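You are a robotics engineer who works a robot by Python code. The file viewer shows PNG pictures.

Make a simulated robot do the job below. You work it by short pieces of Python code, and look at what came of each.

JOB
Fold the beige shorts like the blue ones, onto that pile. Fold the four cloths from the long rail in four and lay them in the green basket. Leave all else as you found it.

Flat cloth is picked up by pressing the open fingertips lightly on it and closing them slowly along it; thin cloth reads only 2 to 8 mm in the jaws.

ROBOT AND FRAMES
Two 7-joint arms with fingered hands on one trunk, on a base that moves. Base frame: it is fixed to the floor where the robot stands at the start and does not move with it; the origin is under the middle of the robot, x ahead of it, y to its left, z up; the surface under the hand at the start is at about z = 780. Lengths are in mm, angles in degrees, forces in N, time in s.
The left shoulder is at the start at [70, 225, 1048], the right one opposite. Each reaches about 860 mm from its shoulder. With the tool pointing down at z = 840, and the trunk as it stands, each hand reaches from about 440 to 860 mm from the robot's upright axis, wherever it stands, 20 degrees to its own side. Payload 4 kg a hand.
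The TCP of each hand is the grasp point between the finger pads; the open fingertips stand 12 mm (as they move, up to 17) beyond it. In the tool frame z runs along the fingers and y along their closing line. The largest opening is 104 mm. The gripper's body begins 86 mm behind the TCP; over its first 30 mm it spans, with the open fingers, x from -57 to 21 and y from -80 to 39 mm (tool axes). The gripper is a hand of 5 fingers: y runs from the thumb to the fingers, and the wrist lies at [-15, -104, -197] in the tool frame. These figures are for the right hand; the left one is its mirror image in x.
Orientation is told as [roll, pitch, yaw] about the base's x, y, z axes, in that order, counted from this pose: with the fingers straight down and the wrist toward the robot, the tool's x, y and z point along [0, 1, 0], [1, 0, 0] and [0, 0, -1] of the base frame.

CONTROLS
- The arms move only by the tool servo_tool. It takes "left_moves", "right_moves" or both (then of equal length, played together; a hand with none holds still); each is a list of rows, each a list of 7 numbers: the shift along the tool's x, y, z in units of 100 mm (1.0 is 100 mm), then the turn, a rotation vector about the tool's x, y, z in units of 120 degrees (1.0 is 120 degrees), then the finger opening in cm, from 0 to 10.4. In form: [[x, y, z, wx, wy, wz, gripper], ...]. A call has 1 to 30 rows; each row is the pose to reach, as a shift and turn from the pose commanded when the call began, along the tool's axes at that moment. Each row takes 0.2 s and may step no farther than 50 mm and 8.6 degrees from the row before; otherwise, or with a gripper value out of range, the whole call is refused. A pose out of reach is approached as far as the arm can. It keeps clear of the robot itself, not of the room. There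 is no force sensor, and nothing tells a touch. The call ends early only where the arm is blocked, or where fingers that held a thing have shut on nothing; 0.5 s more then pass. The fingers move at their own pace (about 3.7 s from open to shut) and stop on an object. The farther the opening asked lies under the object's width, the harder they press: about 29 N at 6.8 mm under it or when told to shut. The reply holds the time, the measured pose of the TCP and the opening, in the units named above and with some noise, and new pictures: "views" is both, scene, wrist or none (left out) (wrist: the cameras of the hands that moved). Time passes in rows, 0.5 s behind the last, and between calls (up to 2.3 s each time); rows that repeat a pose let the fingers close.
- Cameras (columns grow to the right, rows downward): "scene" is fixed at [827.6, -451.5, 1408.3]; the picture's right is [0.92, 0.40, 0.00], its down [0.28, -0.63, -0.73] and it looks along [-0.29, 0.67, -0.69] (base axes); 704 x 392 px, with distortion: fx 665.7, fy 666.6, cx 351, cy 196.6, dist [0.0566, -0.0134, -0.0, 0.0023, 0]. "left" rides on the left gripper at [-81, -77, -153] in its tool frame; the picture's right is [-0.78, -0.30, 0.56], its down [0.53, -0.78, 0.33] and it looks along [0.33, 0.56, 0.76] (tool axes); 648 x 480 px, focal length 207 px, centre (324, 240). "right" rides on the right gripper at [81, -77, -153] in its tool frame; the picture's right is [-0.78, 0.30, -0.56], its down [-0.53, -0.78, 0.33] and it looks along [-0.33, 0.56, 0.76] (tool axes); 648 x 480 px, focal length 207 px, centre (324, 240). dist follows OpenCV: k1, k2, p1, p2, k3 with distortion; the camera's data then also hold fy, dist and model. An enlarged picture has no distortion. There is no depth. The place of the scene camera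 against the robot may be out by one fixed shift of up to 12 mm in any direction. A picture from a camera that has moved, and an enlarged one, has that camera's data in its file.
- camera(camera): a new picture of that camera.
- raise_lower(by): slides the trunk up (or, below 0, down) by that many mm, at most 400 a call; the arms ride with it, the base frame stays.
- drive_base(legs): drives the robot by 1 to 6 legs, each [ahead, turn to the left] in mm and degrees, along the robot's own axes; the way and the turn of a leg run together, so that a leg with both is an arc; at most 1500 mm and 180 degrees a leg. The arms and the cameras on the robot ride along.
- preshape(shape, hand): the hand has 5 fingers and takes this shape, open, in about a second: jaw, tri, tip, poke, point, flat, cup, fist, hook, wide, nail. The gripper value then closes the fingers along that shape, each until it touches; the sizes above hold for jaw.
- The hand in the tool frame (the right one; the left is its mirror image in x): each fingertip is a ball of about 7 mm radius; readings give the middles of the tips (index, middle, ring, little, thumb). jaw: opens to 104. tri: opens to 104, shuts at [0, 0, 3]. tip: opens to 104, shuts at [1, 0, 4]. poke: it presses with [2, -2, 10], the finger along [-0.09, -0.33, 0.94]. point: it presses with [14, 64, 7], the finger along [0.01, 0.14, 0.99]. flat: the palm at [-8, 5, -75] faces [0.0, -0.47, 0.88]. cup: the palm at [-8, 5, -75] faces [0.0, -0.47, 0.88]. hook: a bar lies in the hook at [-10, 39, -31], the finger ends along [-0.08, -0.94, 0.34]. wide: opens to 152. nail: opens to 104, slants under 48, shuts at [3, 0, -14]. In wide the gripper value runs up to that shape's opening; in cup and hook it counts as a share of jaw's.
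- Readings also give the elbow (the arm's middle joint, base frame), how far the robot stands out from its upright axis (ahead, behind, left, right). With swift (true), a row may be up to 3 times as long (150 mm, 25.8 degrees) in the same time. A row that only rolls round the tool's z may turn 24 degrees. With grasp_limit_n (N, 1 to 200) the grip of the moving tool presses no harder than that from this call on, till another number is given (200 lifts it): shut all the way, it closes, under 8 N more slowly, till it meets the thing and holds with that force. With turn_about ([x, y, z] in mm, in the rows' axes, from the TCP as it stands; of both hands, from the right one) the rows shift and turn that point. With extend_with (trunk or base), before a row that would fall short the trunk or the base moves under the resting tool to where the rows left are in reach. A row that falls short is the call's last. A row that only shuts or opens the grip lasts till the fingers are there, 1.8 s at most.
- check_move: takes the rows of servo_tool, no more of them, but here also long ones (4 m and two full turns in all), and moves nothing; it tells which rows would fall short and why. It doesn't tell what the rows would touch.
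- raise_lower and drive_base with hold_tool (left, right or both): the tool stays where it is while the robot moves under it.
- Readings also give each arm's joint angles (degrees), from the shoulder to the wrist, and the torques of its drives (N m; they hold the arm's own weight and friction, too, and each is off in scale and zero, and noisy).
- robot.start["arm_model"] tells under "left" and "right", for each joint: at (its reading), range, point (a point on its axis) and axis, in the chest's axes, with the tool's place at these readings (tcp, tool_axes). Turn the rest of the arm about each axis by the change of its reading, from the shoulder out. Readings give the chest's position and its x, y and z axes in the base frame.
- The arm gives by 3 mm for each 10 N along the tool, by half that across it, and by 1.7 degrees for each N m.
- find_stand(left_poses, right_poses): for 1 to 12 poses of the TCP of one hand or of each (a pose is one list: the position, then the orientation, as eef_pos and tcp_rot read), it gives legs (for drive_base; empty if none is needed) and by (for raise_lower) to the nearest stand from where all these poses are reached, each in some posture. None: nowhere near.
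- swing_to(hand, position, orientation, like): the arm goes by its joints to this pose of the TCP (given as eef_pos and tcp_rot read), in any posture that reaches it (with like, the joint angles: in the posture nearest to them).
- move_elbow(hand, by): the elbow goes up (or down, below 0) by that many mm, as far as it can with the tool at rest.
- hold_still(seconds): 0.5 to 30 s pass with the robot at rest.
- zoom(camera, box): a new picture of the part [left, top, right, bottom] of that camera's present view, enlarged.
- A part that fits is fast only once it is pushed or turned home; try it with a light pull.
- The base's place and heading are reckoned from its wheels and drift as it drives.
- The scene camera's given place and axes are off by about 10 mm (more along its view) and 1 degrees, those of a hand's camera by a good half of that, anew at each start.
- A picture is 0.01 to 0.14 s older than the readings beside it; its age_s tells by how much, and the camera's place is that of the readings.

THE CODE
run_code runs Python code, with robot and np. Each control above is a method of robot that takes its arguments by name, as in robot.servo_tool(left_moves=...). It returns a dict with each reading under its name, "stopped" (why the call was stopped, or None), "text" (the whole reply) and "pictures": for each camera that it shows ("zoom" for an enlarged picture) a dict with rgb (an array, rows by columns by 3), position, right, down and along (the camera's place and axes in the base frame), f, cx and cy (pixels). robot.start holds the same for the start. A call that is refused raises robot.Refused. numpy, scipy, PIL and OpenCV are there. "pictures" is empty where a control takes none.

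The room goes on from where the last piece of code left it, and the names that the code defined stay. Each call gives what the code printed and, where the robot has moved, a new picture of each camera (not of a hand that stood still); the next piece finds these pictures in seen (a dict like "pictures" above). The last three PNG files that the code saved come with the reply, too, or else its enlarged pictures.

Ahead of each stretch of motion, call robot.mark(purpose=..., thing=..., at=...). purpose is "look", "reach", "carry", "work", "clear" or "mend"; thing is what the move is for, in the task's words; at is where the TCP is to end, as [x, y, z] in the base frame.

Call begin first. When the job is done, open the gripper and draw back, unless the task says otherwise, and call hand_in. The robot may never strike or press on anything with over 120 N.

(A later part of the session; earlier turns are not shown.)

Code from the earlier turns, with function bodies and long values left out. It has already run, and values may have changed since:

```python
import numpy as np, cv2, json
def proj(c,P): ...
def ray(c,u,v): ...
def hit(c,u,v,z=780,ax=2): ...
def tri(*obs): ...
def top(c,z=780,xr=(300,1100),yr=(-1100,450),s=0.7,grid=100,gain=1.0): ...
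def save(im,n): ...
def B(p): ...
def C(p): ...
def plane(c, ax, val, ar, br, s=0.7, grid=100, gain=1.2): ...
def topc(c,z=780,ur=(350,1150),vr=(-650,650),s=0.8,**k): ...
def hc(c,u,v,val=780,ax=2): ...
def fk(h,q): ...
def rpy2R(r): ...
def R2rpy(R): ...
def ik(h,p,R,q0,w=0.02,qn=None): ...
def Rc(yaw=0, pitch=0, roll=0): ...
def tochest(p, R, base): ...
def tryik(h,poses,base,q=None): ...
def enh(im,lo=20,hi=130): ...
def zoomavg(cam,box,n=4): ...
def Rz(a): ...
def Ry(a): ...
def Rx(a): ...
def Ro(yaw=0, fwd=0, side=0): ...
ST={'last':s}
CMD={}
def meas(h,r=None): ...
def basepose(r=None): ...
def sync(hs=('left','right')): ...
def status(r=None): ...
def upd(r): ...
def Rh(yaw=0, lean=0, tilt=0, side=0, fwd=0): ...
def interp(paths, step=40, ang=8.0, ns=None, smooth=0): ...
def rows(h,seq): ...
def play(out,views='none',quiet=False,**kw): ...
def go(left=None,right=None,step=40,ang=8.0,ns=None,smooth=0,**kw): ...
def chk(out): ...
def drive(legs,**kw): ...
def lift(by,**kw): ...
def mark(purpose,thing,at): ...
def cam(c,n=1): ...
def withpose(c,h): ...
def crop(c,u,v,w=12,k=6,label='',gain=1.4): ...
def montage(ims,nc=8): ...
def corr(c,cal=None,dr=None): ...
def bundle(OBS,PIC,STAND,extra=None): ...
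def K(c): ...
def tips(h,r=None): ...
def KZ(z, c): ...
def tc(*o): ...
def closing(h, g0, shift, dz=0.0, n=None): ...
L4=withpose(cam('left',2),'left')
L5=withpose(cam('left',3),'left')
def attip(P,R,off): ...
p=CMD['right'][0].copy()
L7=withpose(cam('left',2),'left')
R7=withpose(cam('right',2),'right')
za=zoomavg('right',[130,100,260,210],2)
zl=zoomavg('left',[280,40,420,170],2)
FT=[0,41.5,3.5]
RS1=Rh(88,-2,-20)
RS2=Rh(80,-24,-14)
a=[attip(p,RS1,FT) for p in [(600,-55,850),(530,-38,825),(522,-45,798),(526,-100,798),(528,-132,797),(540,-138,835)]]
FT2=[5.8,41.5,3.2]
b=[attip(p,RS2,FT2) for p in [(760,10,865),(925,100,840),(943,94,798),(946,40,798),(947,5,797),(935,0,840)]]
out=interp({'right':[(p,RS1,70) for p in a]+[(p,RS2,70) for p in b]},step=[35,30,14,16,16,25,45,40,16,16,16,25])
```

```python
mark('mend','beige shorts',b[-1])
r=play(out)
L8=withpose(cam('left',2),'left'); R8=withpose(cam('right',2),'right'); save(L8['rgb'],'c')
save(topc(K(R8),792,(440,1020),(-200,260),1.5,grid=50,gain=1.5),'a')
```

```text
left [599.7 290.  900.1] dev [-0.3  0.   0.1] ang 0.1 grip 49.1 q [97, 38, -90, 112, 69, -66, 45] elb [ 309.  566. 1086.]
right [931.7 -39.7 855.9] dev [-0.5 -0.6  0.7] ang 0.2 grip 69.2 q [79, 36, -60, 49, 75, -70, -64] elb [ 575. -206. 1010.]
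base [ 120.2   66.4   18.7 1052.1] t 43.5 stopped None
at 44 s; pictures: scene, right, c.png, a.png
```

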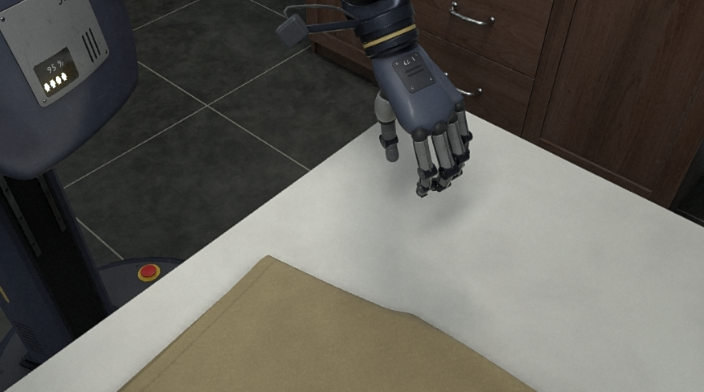

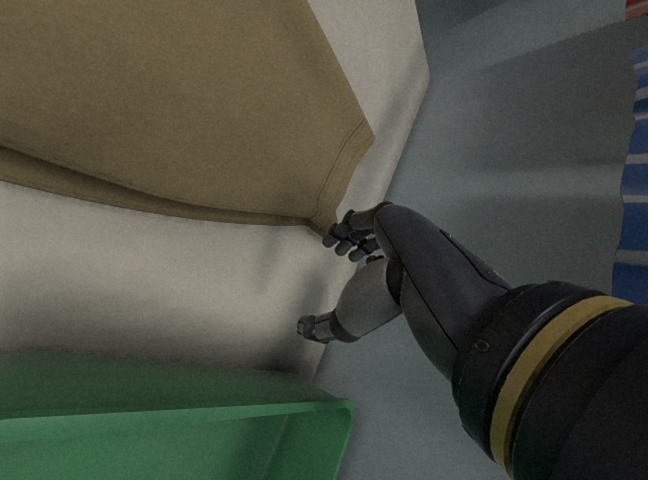

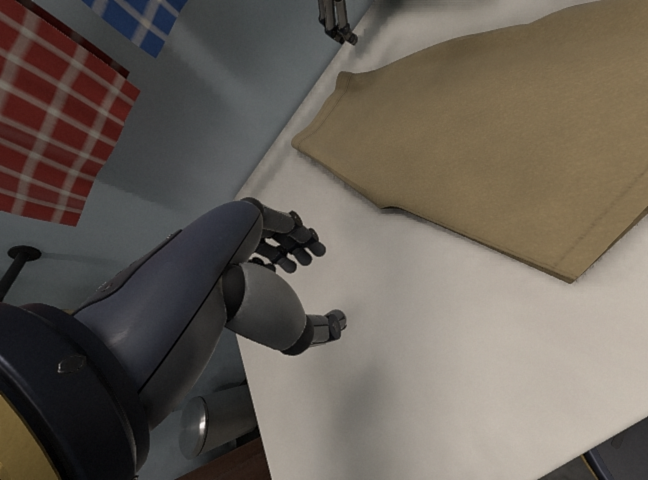

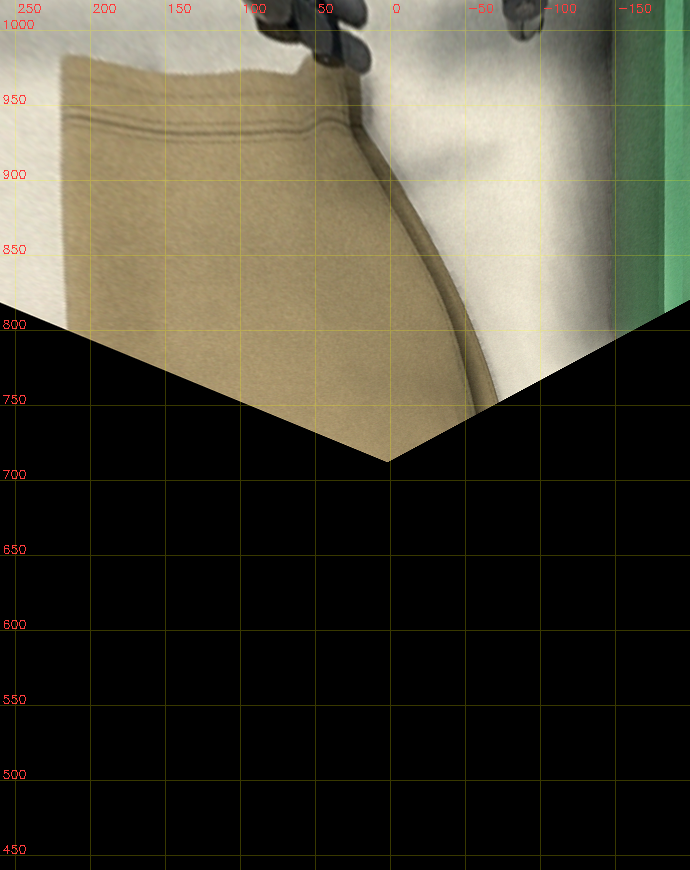

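```python
save(topc(K(L5),803,(420,800),(-600,-150),2.0,grid=50,gain=1.9),'a')
save(topc(K(L4),803,(420,800),(-600,-150),2.0,grid=50,gain=1.9),'b')
save(topc(K(R7),803,(420,800),(-600,-150),2.0,grid=50,gain=1.9),'c')
```

```text
at 44 s; pictures: a.png, b.png, c.png
```

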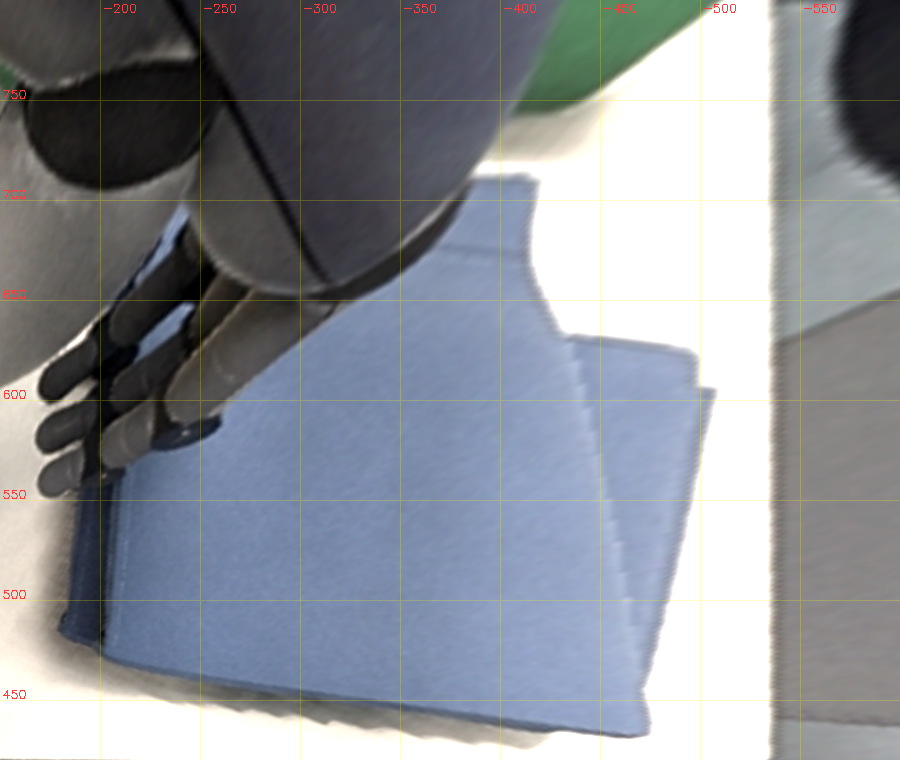

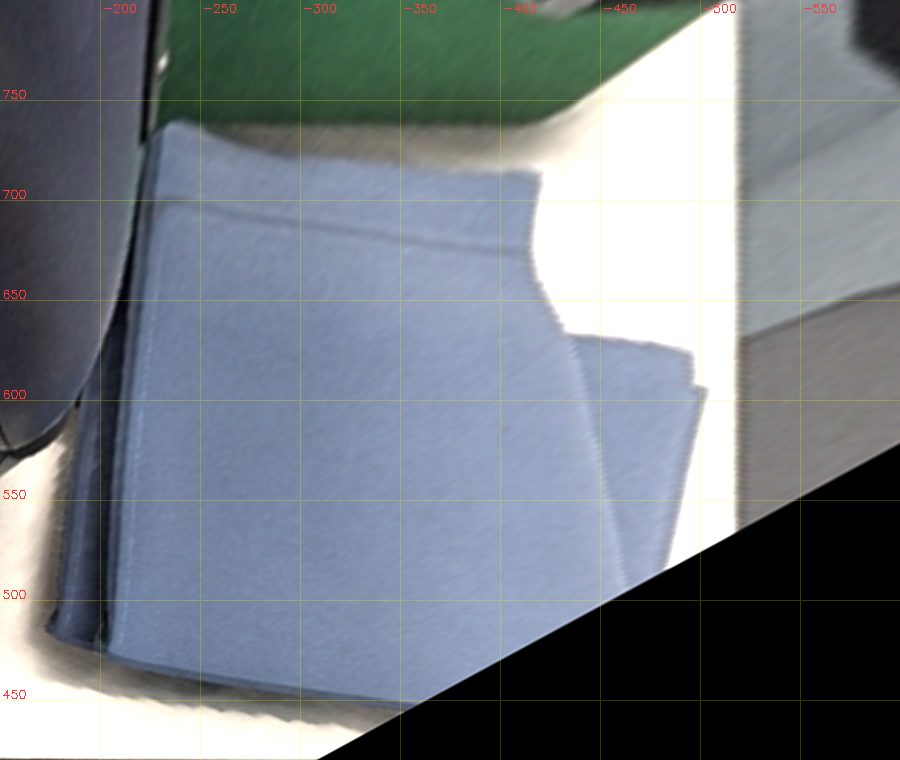

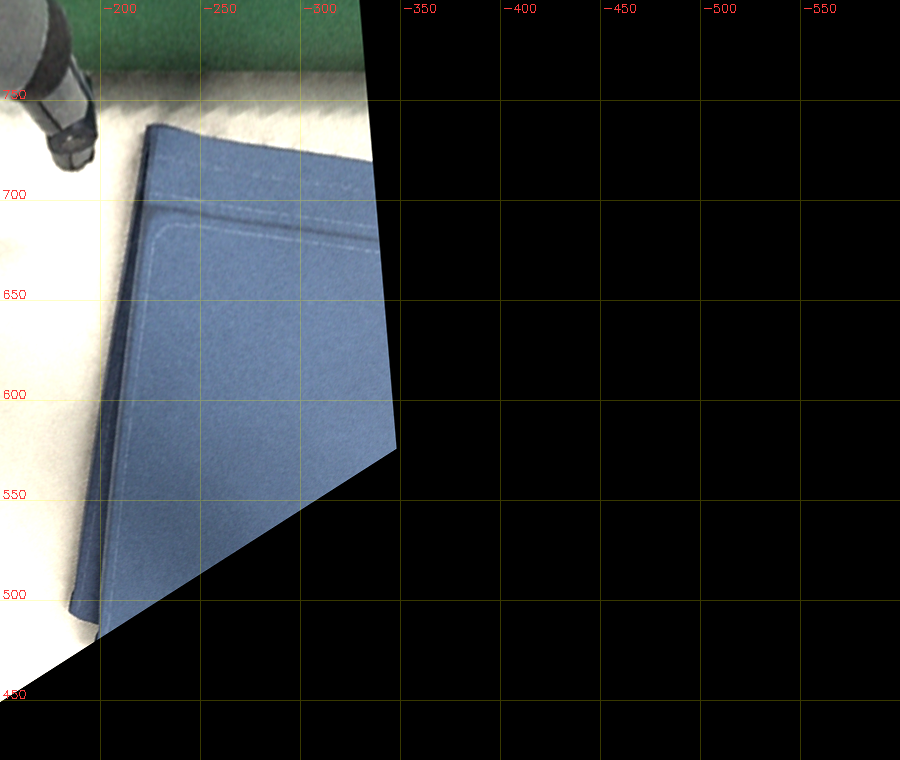

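```python
qL=np.array(ST['last']['left_joint angles']); qR=np.array([85,54,-58,116,68,-97,54.])
for base in [(120,66,-35,1050),(120,66,-45,1080),(120,-100,-25,1080)]:
    print(base)
    tryik('left',[([705,172,797],Rh(0,-6)),([705,100,1080],Rh(0,-6,20)),([740,-250,1070],Rh(-10,-6,25)),([600,-240,930],Rh(-10,-6,30)),([490,-232,830],Rh(-10,-6,35))],base,qL)
    tryik('right',[([720,-35,797],Rh(7,6)),([720,-100,1080],Rh(7,6,20)),([715,-455,1070],Rh(-3,6,25)),([575,-445,930],Rh(-3,6,30)),([465,-437,830],Rh(-3,6,35))],base,qR)
```

```text
(120, 66, -35, 1050)
left [705 172 797] err 0 0 q [  89.   96. -101.  131.   45.  -66.   84.] elb [ 483.  490. 1046.] wr [601. 208. 992.]
left [ 705  100 1080] err 0 0 q [ 119.   76.  -81.  131.   62. -103.   78.] elb [ 558.  419. 1101.] wr [ 540.  136. 1227.]
left [ 740 -250 1070] err 0 0 q [109.  21. -90.  85.  45. -89.  86.] elb [ 608.  120. 1151.] wr [ 572. -184. 1202.]
left [ 600 -240  930] err 0 0 q [  97.   14.  -98.  110.   32. -109.  114.] elb [ 605.   74. 1089.] wr [ 421. -172. 1046.]
left [ 490 -232  830] err 0 0 q [ 105.  -12. -123.  112.   49. -112.  151.] elb [ 512.  -38. 1121.] wr [ 302. -163.  930.]
right [720 -35 797] err 0 0 q [ 74. -15. -77.  57.  54. -61.  33.] elb [ 357. -245.  969.] wr [621. -83. 992.]
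right [ 720 -100 1080] err 0 0 q [ 94.  -4. -61.  72.  59. -67.  32.] elb [ 338. -314. 1080.] wr [ 561. -155. 1227.]
right [ 715 -455 1070] err 0 0 q [ 90.  15. -48.  46.  73. -58. -10.] elb [ 271. -403. 1062.] wr [ 536. -481. 1202.]
right [ 575 -445  930] err 0 0 q [ 57.  44. -43.  96.  68. -46.   5.] elb [  98. -462.  930.] wr [ 386. -471. 1046.]
right [ 465 -437  830] err 0 0 q [ 32.  65. -42. 112.  69. -19.   4.] elb [ -44. -453.  931.] wr [ 266. -462.  929.]
(120, 66, -45, 1080)
left [705 172 797] err 0 0 q [  90.  114. -110.  134.   39.  -60.   84.] elb [ 467.  476. 1072.] wr [601. 208. 992.]
left [ 705  100 1080] err 0 0 q [ 118.   93.  -79.  139.   60. -105.   76.] elb [ 561.  410. 1084.] wr [ 540.  136. 1227.]
left [ 740 -250 1070] err 0 0 q [105.  36. -89.  98.  41. -95.  90.] elb [ 645.  114. 1154.] wr [ 572. -184. 1202.]
left [ 600 -240  930] err 0 0 q [ 100.   25. -106.  119.   35. -112.  124.] elb [ 629.   45. 1126.] wr [ 421. -172. 1046.]
left [ 490 -232  830] err 0 0 q [ 105.   -8. -131.  116.   55. -112.  164.] elb [ 509.  -92. 1150.] wr [ 302. -163.  930.]
right [720 -35 797] err 25 6 q [ 75. -20. -90.  57.  60. -46.  35.] elb [ 311. -257. 1003.] wr [ 581. -106.  980.]
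right [ 720 -100 1080] err 0 0 q [ 98. -14. -72.  62.  70. -54.  29.] elb [ 300. -294. 1132.] wr [ 561. -155. 1227.]
right [ 715 -455 1070] err 0 0 q [ 96.  -4. -53.  19.  88. -51. -27.] elb [ 270. -343. 1124.] wr [ 536. -481. 1202.]
right [ 575 -445  930] err 0 0 q [ 62.  30. -52.  85.  70. -42.  -2.] elb [  91. -438.  955.] wr [ 386. -471. 1046.]
right [ 465 -437  830] err 0 0 q [ 42.  48. -51. 101.  75. -23. -10.] elb [ -42. -425.  916.] wr [ 266. -462.  929.]
(120, -100, -25, 1080)
left [705 172 797] err 0 0 q [  88.  103. -105.  119.   53.  -46.   59.] elb [ 366.  393. 1077.] wr [601. 208. 992.]
left [ 705  100 1080] err 0 0 q [112.  95. -77. 130.  65. -82.  58.] elb [ 411.  377. 1082.] wr [ 540.  136. 1227.]
left [ 740 -250 1070] err 0 0 q [104.  36. -85. 108.  44. -88.  85.] elb [ 598.  121. 1150.] wr [ 572. -184. 1202.]
left [ 600 -240  930] err 0 0 q [  90.   28.  -98.  134.   22. -111.  112.] elb [ 609.   73. 1077.] wr [ 421. -172. 1046.]
left [ 490 -232  830] err 6 3 q [ 108.  -13. -134.  135.   46. -112.  169.] elb [ 521. -133. 1166.] wr [ 311. -168.  940.]
right [720 -35 797] err 11 3 q [ 76. -20. -90.  59.  49. -57.  58.] elb [ 410. -338. 1007.] wr [ 608. -100.  987.]
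right [ 720 -100 1080] err 0 0 q [ 99.  -8. -74.  77.  52. -68.  58.] elb [ 405. -408. 1137.] wr [ 561. -155. 1227.]
right [ 715 -455 1070] err 0 0 q [ 90.  34. -69.  88.  60. -56.  37.] elb [ 276. -606. 1088.] wr [ 536. -481. 1202.]
right [ 575 -445  930] err 0 0 q [ 64.  57. -66. 125.  31. -48.  59.] elb [ 137. -651. 1001.] wr [ 386. -471. 1046.]
right [ 465 -437  830] err 0 0 q [ 33.  73. -66. 138. -15. -38.  86.] elb [  21. -643.  987.] wr [ 266. -462.  930.]
at 44 s; pictures: none, as the robot has not moved
```

```python
RL2=Rh(-1,-6,2.5); RR2=Rh(8,6,2.5)
out=interp({'left':[([660,230,880],Rh(-8,-2),56),([705,172,830],RL2,56)],'right':[([800,-45,890],Rh(45,-8,-5),60),([720,-35,830],RR2,56)]},step=35,smooth=2)
chk(out)
mark('reach','beige shorts',[720,-35,830])
r=play(out)
L9=withpose(cam('left',2),'left'); R9=withpose(cam('right',2),'right')
a=topc(K(R9),790,(440,1020),(-200,280),1.3,grid=50,gain=1.5); b=topc(K(L9),790,(440,1020),(-200,280),1.3,grid=50,gain=1.5)
save(np.hstack([a,b]),'a')
for h in ('left','right'): print(h,tips(h).round(1).tolist())
```

```text
12 rows; every row is in reach
left fingertips at the last pose, as now bent (base frame): [[752.0, -63.0, 828.0], [758.0, -47.0, 827.0], [763.0, -30.0, 828.0], [770.0, -15.0, 839.0], [693.0, -36.0, 826.0]]
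right fingertips at the last pose, as now bent (base frame): [[719.0, -249.0, 829.0], [716.0, -266.0, 827.0], [714.0, -283.0, 829.0], [709.0, -298.0, 840.0], [634.0, -242.0, 825.0]]
left [704.7 172.  830.3] dev [-0.3  0.   0.3] ang 0.2 grip 54.7 q [87, 13, -92, 88, 55, -62, 66] elb [ 405.  457. 1036.]
right [719.9 -34.8 830.9] dev [-0.1  0.2  0.9] ang 0.3 grip 56.4 q [56, 66, -56, 119, 48, -74, 64] elb [ 476. -362.  979.]
base [ 120.2   66.4   18.7 1052.9] t 46.4 stopped None
left [[738.7, 165.6, 828.3], [739.9, 181.3, 827.0], [739.9, 198.9, 829.2], [742.1, 215.2, 839.4], [668.1, 172.6, 825.2]]
right [[754.0, -23.0, 829.1], [756.4, -40.6, 827.7], [759.1, -56.5, 829.3], [763.3, -72.2, 840.8], [684.2, -39.2, 826.2]]
at 46 s; pictures: scene, right, left, a.png
```

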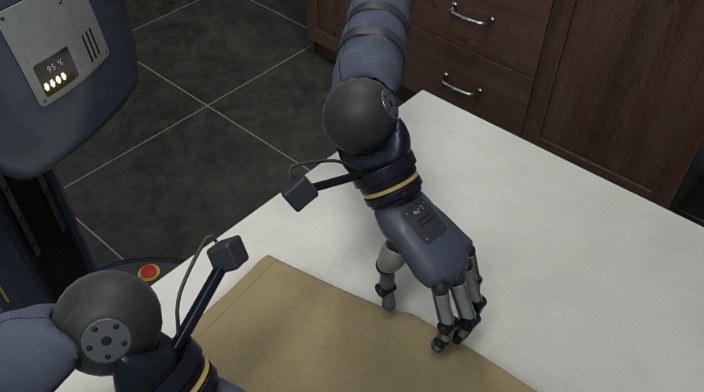

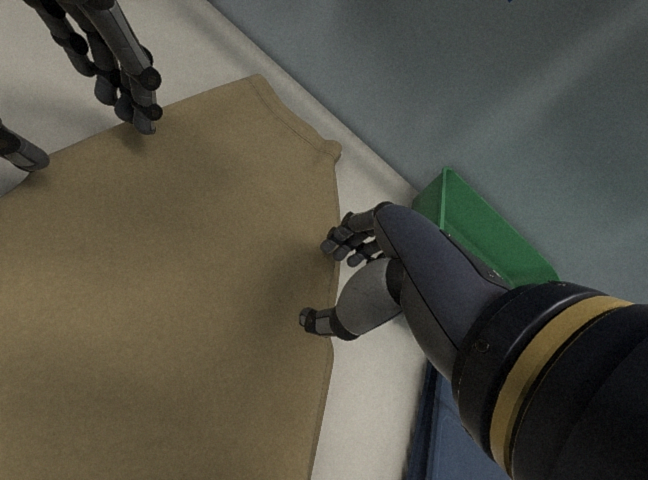

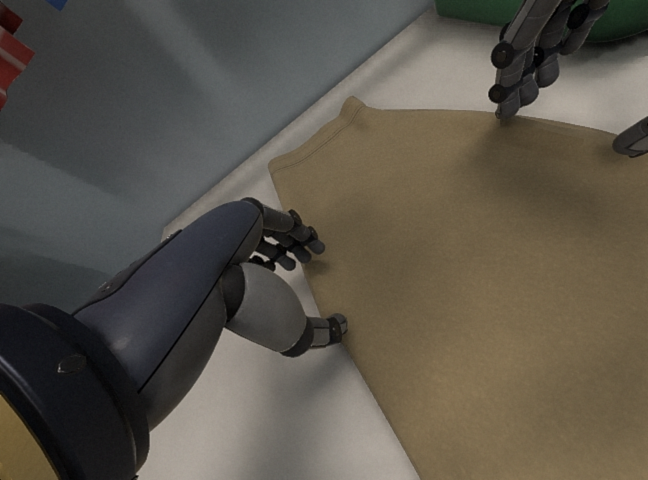

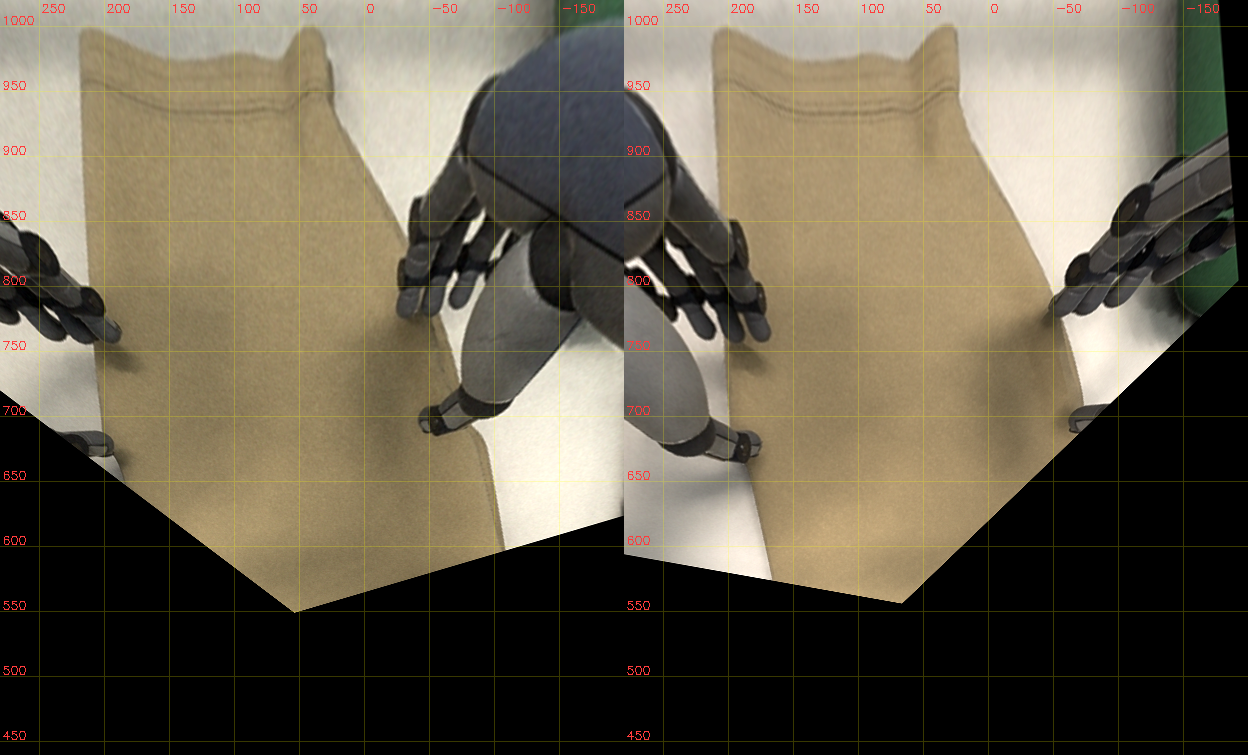

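```python
RL2=Rh(-1,-6,1.2); RR2=Rh(8,6,1.2)
mark('reach','beige shorts',[719,-31,795])
r=go(left=[([706,170,806],RL2,56),([706,170,795],None,None)],right=[([719,-31,806],RR2,56),([719,-31,795],None,None)],step=[14,6])
for h in ('left','right'): print(h,tips(h).round(1).tolist())
```

```text
left [705.7 170.2 796.6] dev [-0.3  0.2  1.6] ang 0.4 grip 55.0 q [85, 12, -94, 86, 53, -60, 67] elb [ 407.  450. 1021.]
right [718.5 -30.9 796.9] dev [-0.5  0.1  1.9] ang 0.4 grip 56.2 q [53, 65, -58, 118, 45, -71, 65] elb [ 475. -358.  967.]
base [ 120.2   66.4   18.7 1052.5] t 47.7 stopped None
left [[739.6, 163.8, 793.9], [740.8, 179.6, 792.8], [741.5, 195.7, 795.3], [743.2, 213.3, 805.3], [669.0, 170.8, 792.1]]
right [[752.6, -19.1, 794.3], [755.0, -36.7, 792.8], [757.8, -52.6, 794.4], [762.2, -68.3, 805.9], [682.8, -35.3, 793.0]]
at 48 s; pictures: scene, right, left
```

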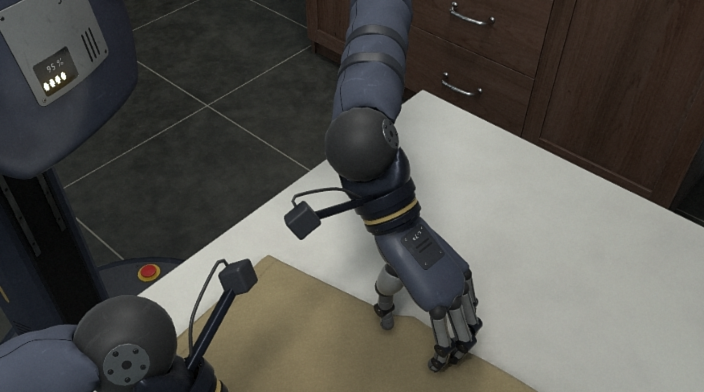

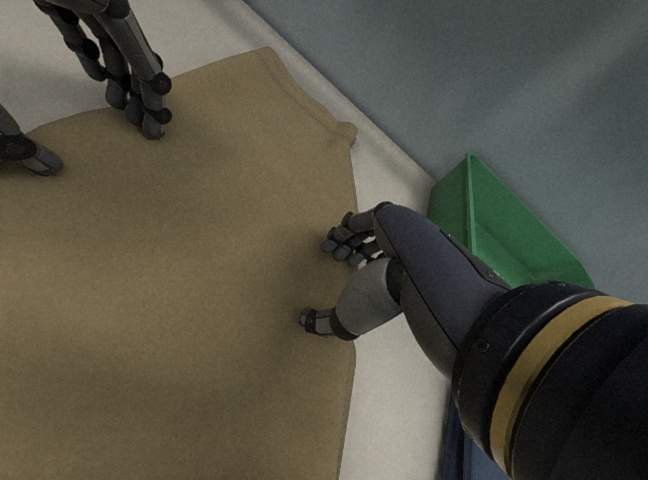

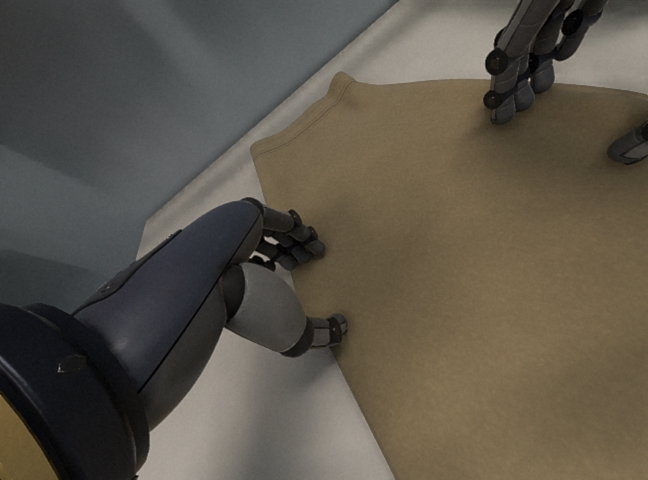

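```python
r=go(left=closing('left',56,0,-1),right=closing('right',56,0,-1),ns=[11,1,2])
for h in ('left','right'): print(h,tips(h).round(1).tolist())
za=robot.zoom(camera='right',box=[240,190,400,370]); zb=robot.zoom(camera='left',box=[250,190,420,370])
```

```text
left [704.8 169.6 796.2] dev [-1.2 -0.4  2.2] ang 0.4 grip 3.4 q [85, 12, -94, 86, 53, -60, 67] elb [ 407.  450. 1020.]
right [718.8 -30.9 797.5] dev [-0.2  0.1  3.5] ang 0.3 grip 7.2 q [53, 64, -58, 117, 45, -71, 64] elb [ 476. -357.  966.]
base [ 120.2   66.4   18.7 1052.4] t 53.3 stopped None
left [[706.1, 161.1, 795.5], [715.9, 180.6, 792.0], [710.1, 197.7, 793.0], [712.2, 212.8, 803.8], [712.8, 170.3, 799.8]]
right [[730.8, -20.1, 794.8], [732.5, -39.3, 792.4], [730.3, -56.6, 793.6], [733.9, -72.8, 805.0], [717.8, -30.8, 798.7]]
at 54 s; pictures: scene, right, left, 138_zoom.png, 139_zoom.png
```

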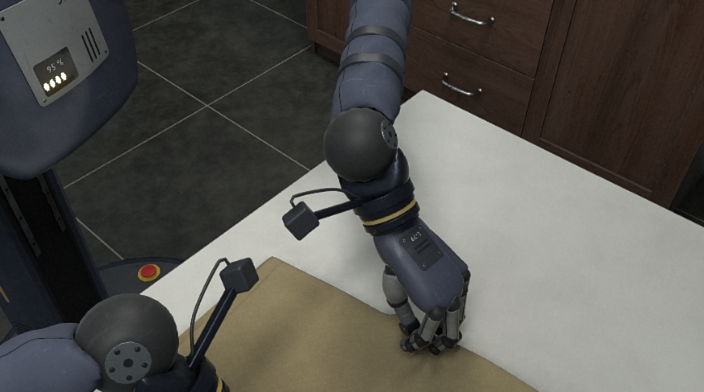

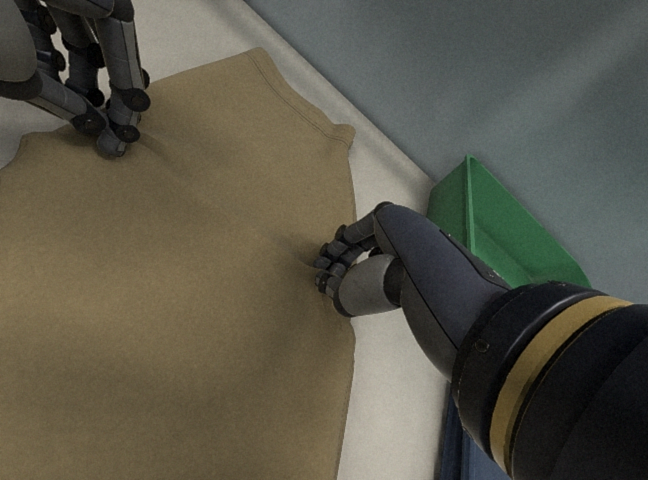

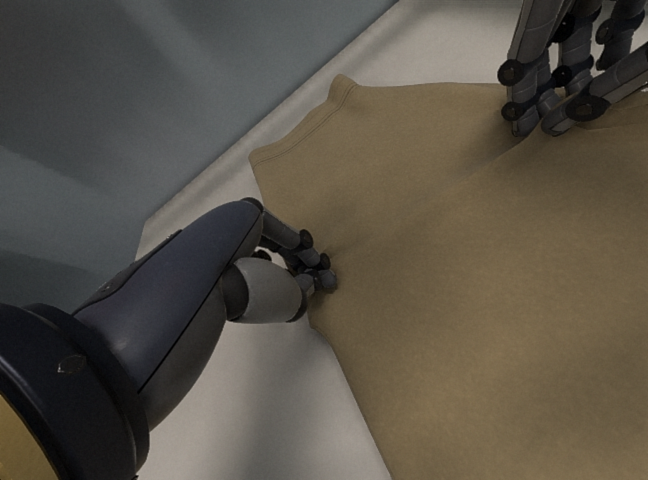

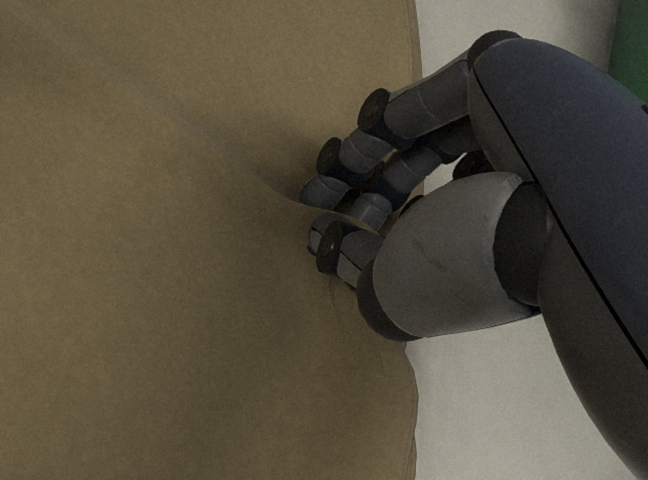

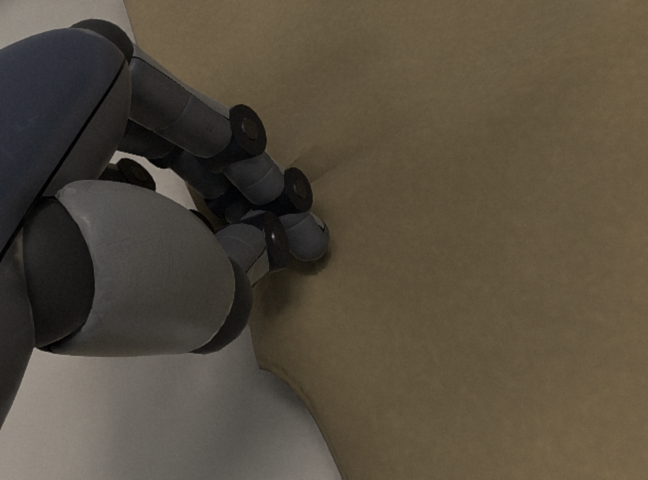

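```python
RL2=Rh(-1,-6,1.2); RR2=Rh(8,6,1.2)
mark('mend','beige shorts',[720,-23,793])
r=go(left=[([706,170,803],None,8),([707,166,812],RL2,100),([707,166,793],None,None)],right=[([719,-31,803],None,8),([721,-23,812],RR2,100),([721,-23,793],None,None)],step=[8,14,6],ns=[2,16,4])
for h in ('left','right'): print(h,tips(h).round(1).tolist())
```

```text
left [706.6 165.  795.7] dev [-0.4 -1.   2.7] ang 0.3 grip 94.8 q [84, 11, -94, 85, 53, -60, 66] elb [ 408.  446. 1018.]
right [721.3 -23.3 796.6] dev [ 0.3 -0.3  3.6] ang 0.3 grip 94.7 q [53, 63, -58, 117, 44, -72, 65] elb [ 481. -351.  962.]
base [ 120.2   66.4   18.7 1052.4] t 63.0 stopped None
left [[763.8, 156.5, 794.9], [763.9, 174.0, 791.4], [764.8, 192.2, 793.9], [762.2, 208.5, 811.9], [648.5, 166.1, 792.4]]
right [[776.8, -9.3, 795.6], [779.7, -25.8, 793.4], [781.4, -41.6, 793.6], [782.6, -60.7, 812.8], [664.0, -31.6, 792.6]]
at 63 s; pictures: scene, right, left
```

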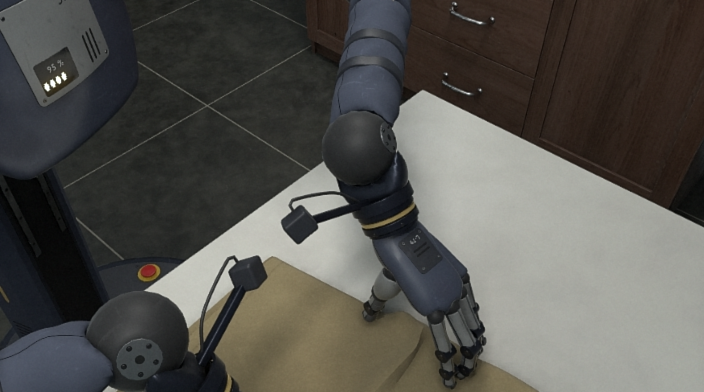

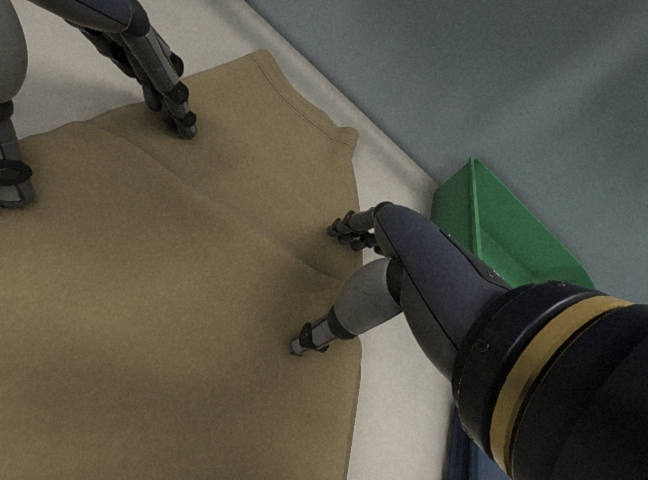

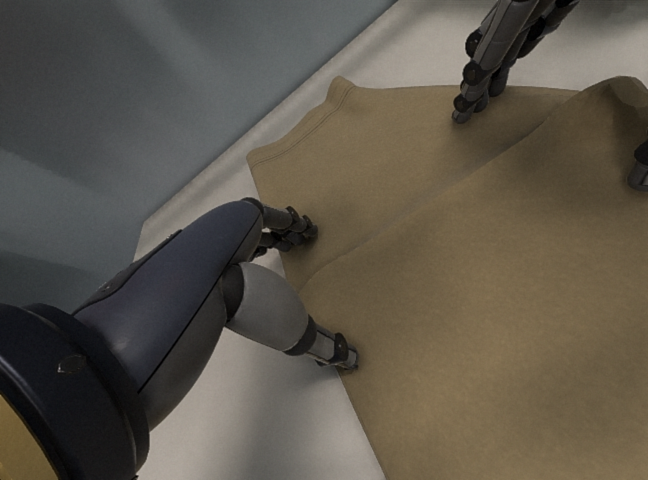

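```python
r=go(left=[([707,166,792],None,96),([707,166,792],None,30)],right=[([721,-23,792],None,96),([721,-23,792],None,30)],ns=[1,19])
for h in ('left','right'): print(h,tips(h).round(1).tolist())
```

```text
left [706.5 165.1 795.3] dev [-0.5 -0.9  3.3] ang 0.5 grip 25.9 q [84, 11, -94, 85, 53, -60, 67] elb [ 408.  446. 1017.]
right [721.8 -23.1 796. ] dev [ 0.8 -0.1  4. ] ang 0.4 grip 23.1 q [53, 63, -58, 117, 44, -72, 64] elb [ 481. -350.  961.]
base [ 120.2   66.4   18.7 1052.3] t 74.3 stopped None
left [[722.8, 158.0, 793.6], [727.2, 176.0, 792.4], [724.2, 191.3, 792.1], [725.4, 207.1, 804.1], [692.6, 163.4, 794.7]]
right [[736.2, -15.5, 793.7], [740.2, -31.5, 792.4], [741.7, -49.1, 794.0], [744.9, -64.3, 803.8], [713.9, -23.8, 795.8]]
at 74 s; pictures: scene, right, left
```

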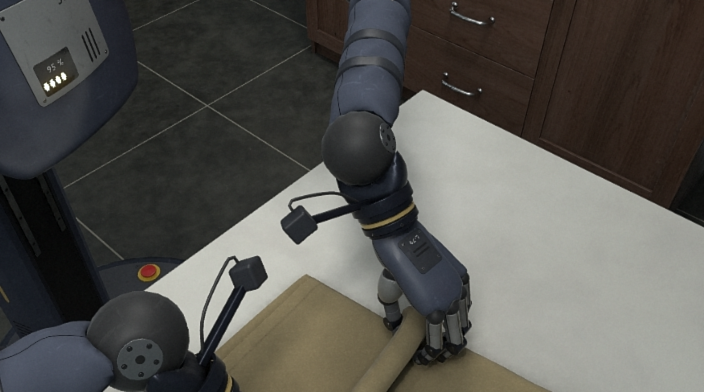

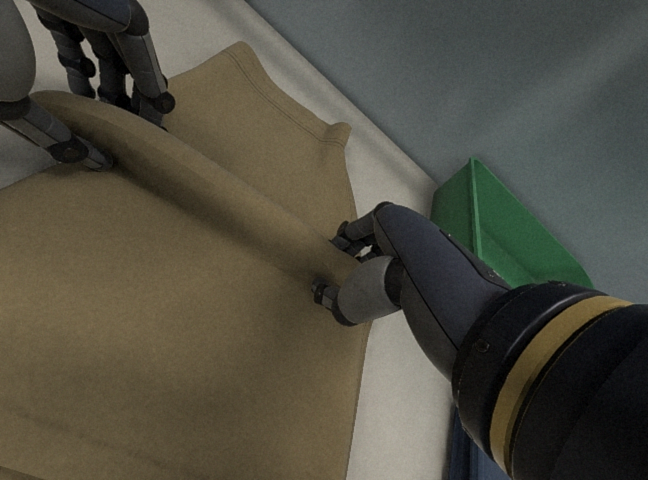

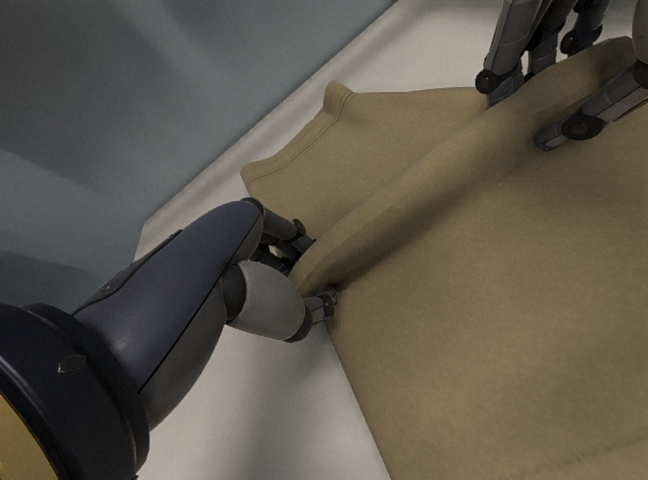

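```python
za=zoomavg('scene',[200,250,480,392],2); save(enh(za['rgb'],0,190),'a')
R10=withpose(cam('right',3),'right'); L10=withpose(cam('left',3),'left')
a=topc(K(R10),790,(500,1020),(-200,280),1.3,grid=50,gain=1.7); b=topc(K(L10),790,(500,1020),(-200,280),1.3,grid=50,gain=1.7)
save(np.hstack([a,b]),'b')
zb=zoomavg('right',[190,20,390,180],2); save(enh(zb['rgb'],0,150),'c')
```

```text
at 75 s; pictures: a.png, b.png, c.png
```

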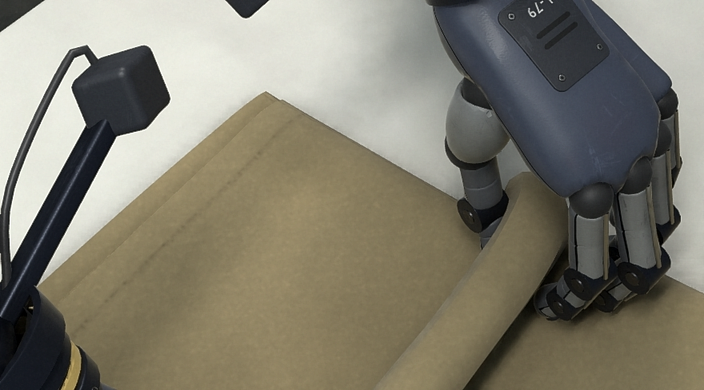

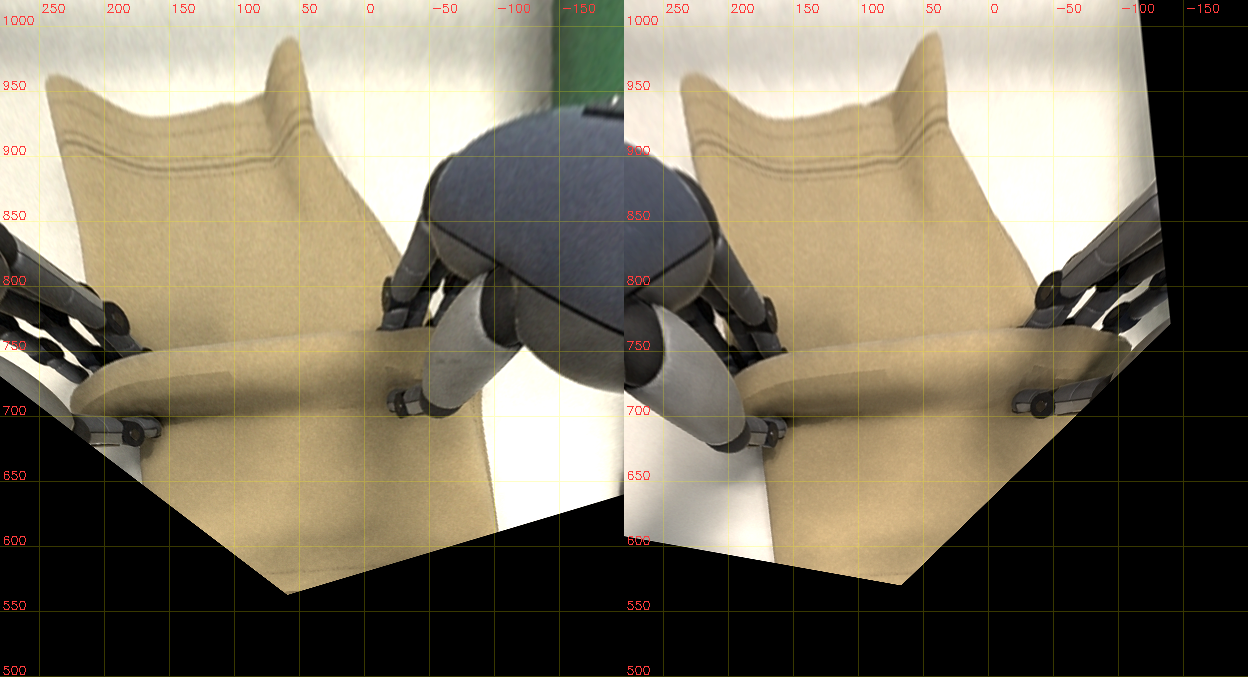

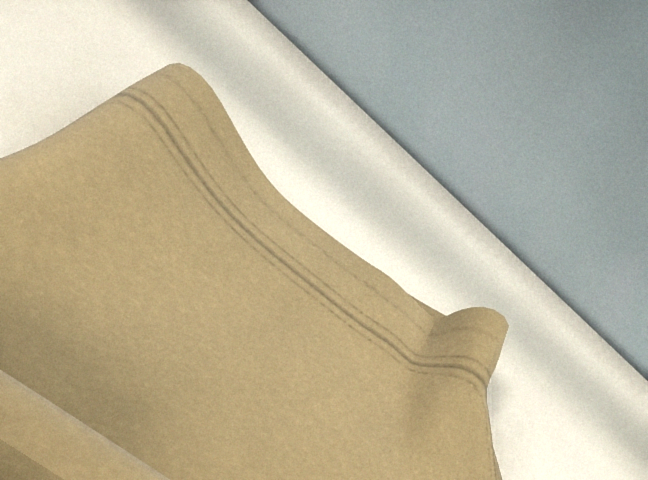

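```python
mark('work','beige shorts',[690,-25,1075])
r=go(left=[([707,166,794],None,0),None,([707,166,830],None,0),([677,164,1075],Rh(-1,-6,12),0)],right=[([721,-23,794],None,0),None,([721,-23,830],None,0),([691,-25,1075],Rh(8,6,12),0)],step=[10,10,12,28],ns=[6,1,1,1])
```

```text
left [ 675.4  163.5 1076.7] dev [-1.6 -0.5  1.7] ang 0.3 grip 2.9 q [108, 15, -78, 92, 68, -76, 64] elb [ 383.  461. 1159.]
right [ 690.   -25.  1077.6] dev [-1.   0.   2.6] ang 0.2 grip 7.0 q [86, 58, -44, 120, 64, -103, 59] elb [ 524. -321. 1053.]
base [ 120.2   66.4   18.7 1052.3] t 79.7 stopped None
at 80 s; pictures: scene, right, left
```

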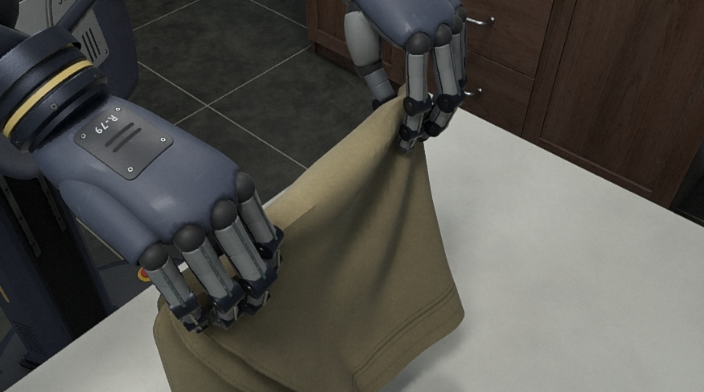

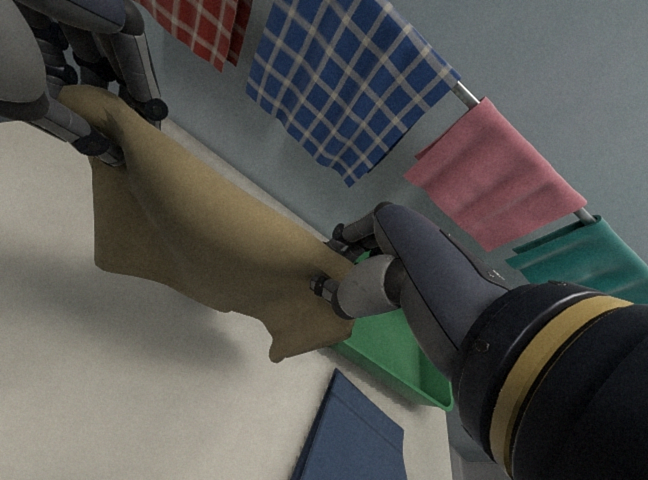

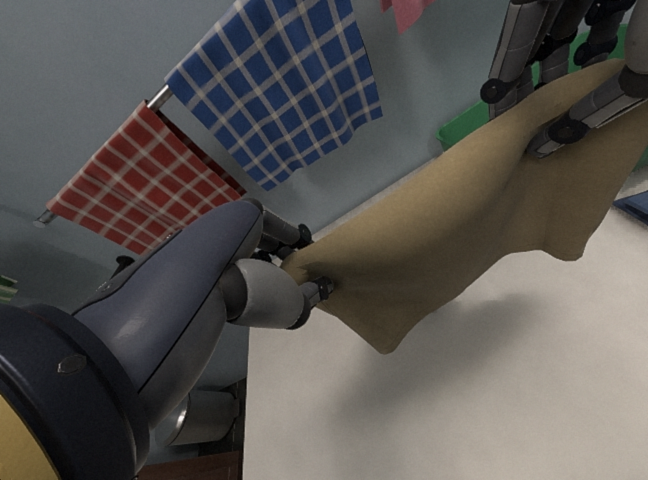

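```python
R11=withpose(cam('right',4),'right'); L11=withpose(cam('left',4),'left'); S11=withpose(cam('scene',2),None)
zR1=zoomavg('right',[380,50,620,270],3); zL1=zoomavg('left',[20,50,280,270],3); zR2=zoomavg('right',[200,0,480,200],3); zL2=zoomavg('left',[140,0,440,200],3)
print('hem inner',tc((K(R11),97,268),(K(L11),385,352)),'hem outer',tc((K(R11),276,361),(K(L11),580,259)))
for z in (850,860,870): print('waist',hc(K(S11),463,322,z))
print('blue BR',tc((K(R11),351,187),(K(L11),382,116)),'blue BL',tc((K(R11),246,90),(K(L11),267,190)),'blue TR',tc((K(R11),461,78),(K(L11),240,0)))
save(enh(zR1['rgb'],0,170),'a');save(enh(zL1['rgb'],0,170),'b');save(enh(zR2['rgb'],0,170),'c')
```

```text
hem inner ([646.0, 168.0, 927.0], [1.3, 1.3]) hem outer ([661.0, -65.0, 908.0], [2.6, 2.6])
waist [750.5 191.1 850. ]
waist [753.6 184.5 860. ]
waist [756.7 178.  870. ]
blue BR ([985.0, -21.0, 1022.0], [2.3, 2.3]) blue BL ([965.0, 239.0, 1048.0], [2.0, 2.0]) blue TR ([3.0, 111.0, 1158.0], [13.6, 13.6])
at 82 s; pictures: a.png, b.png, c.png
```

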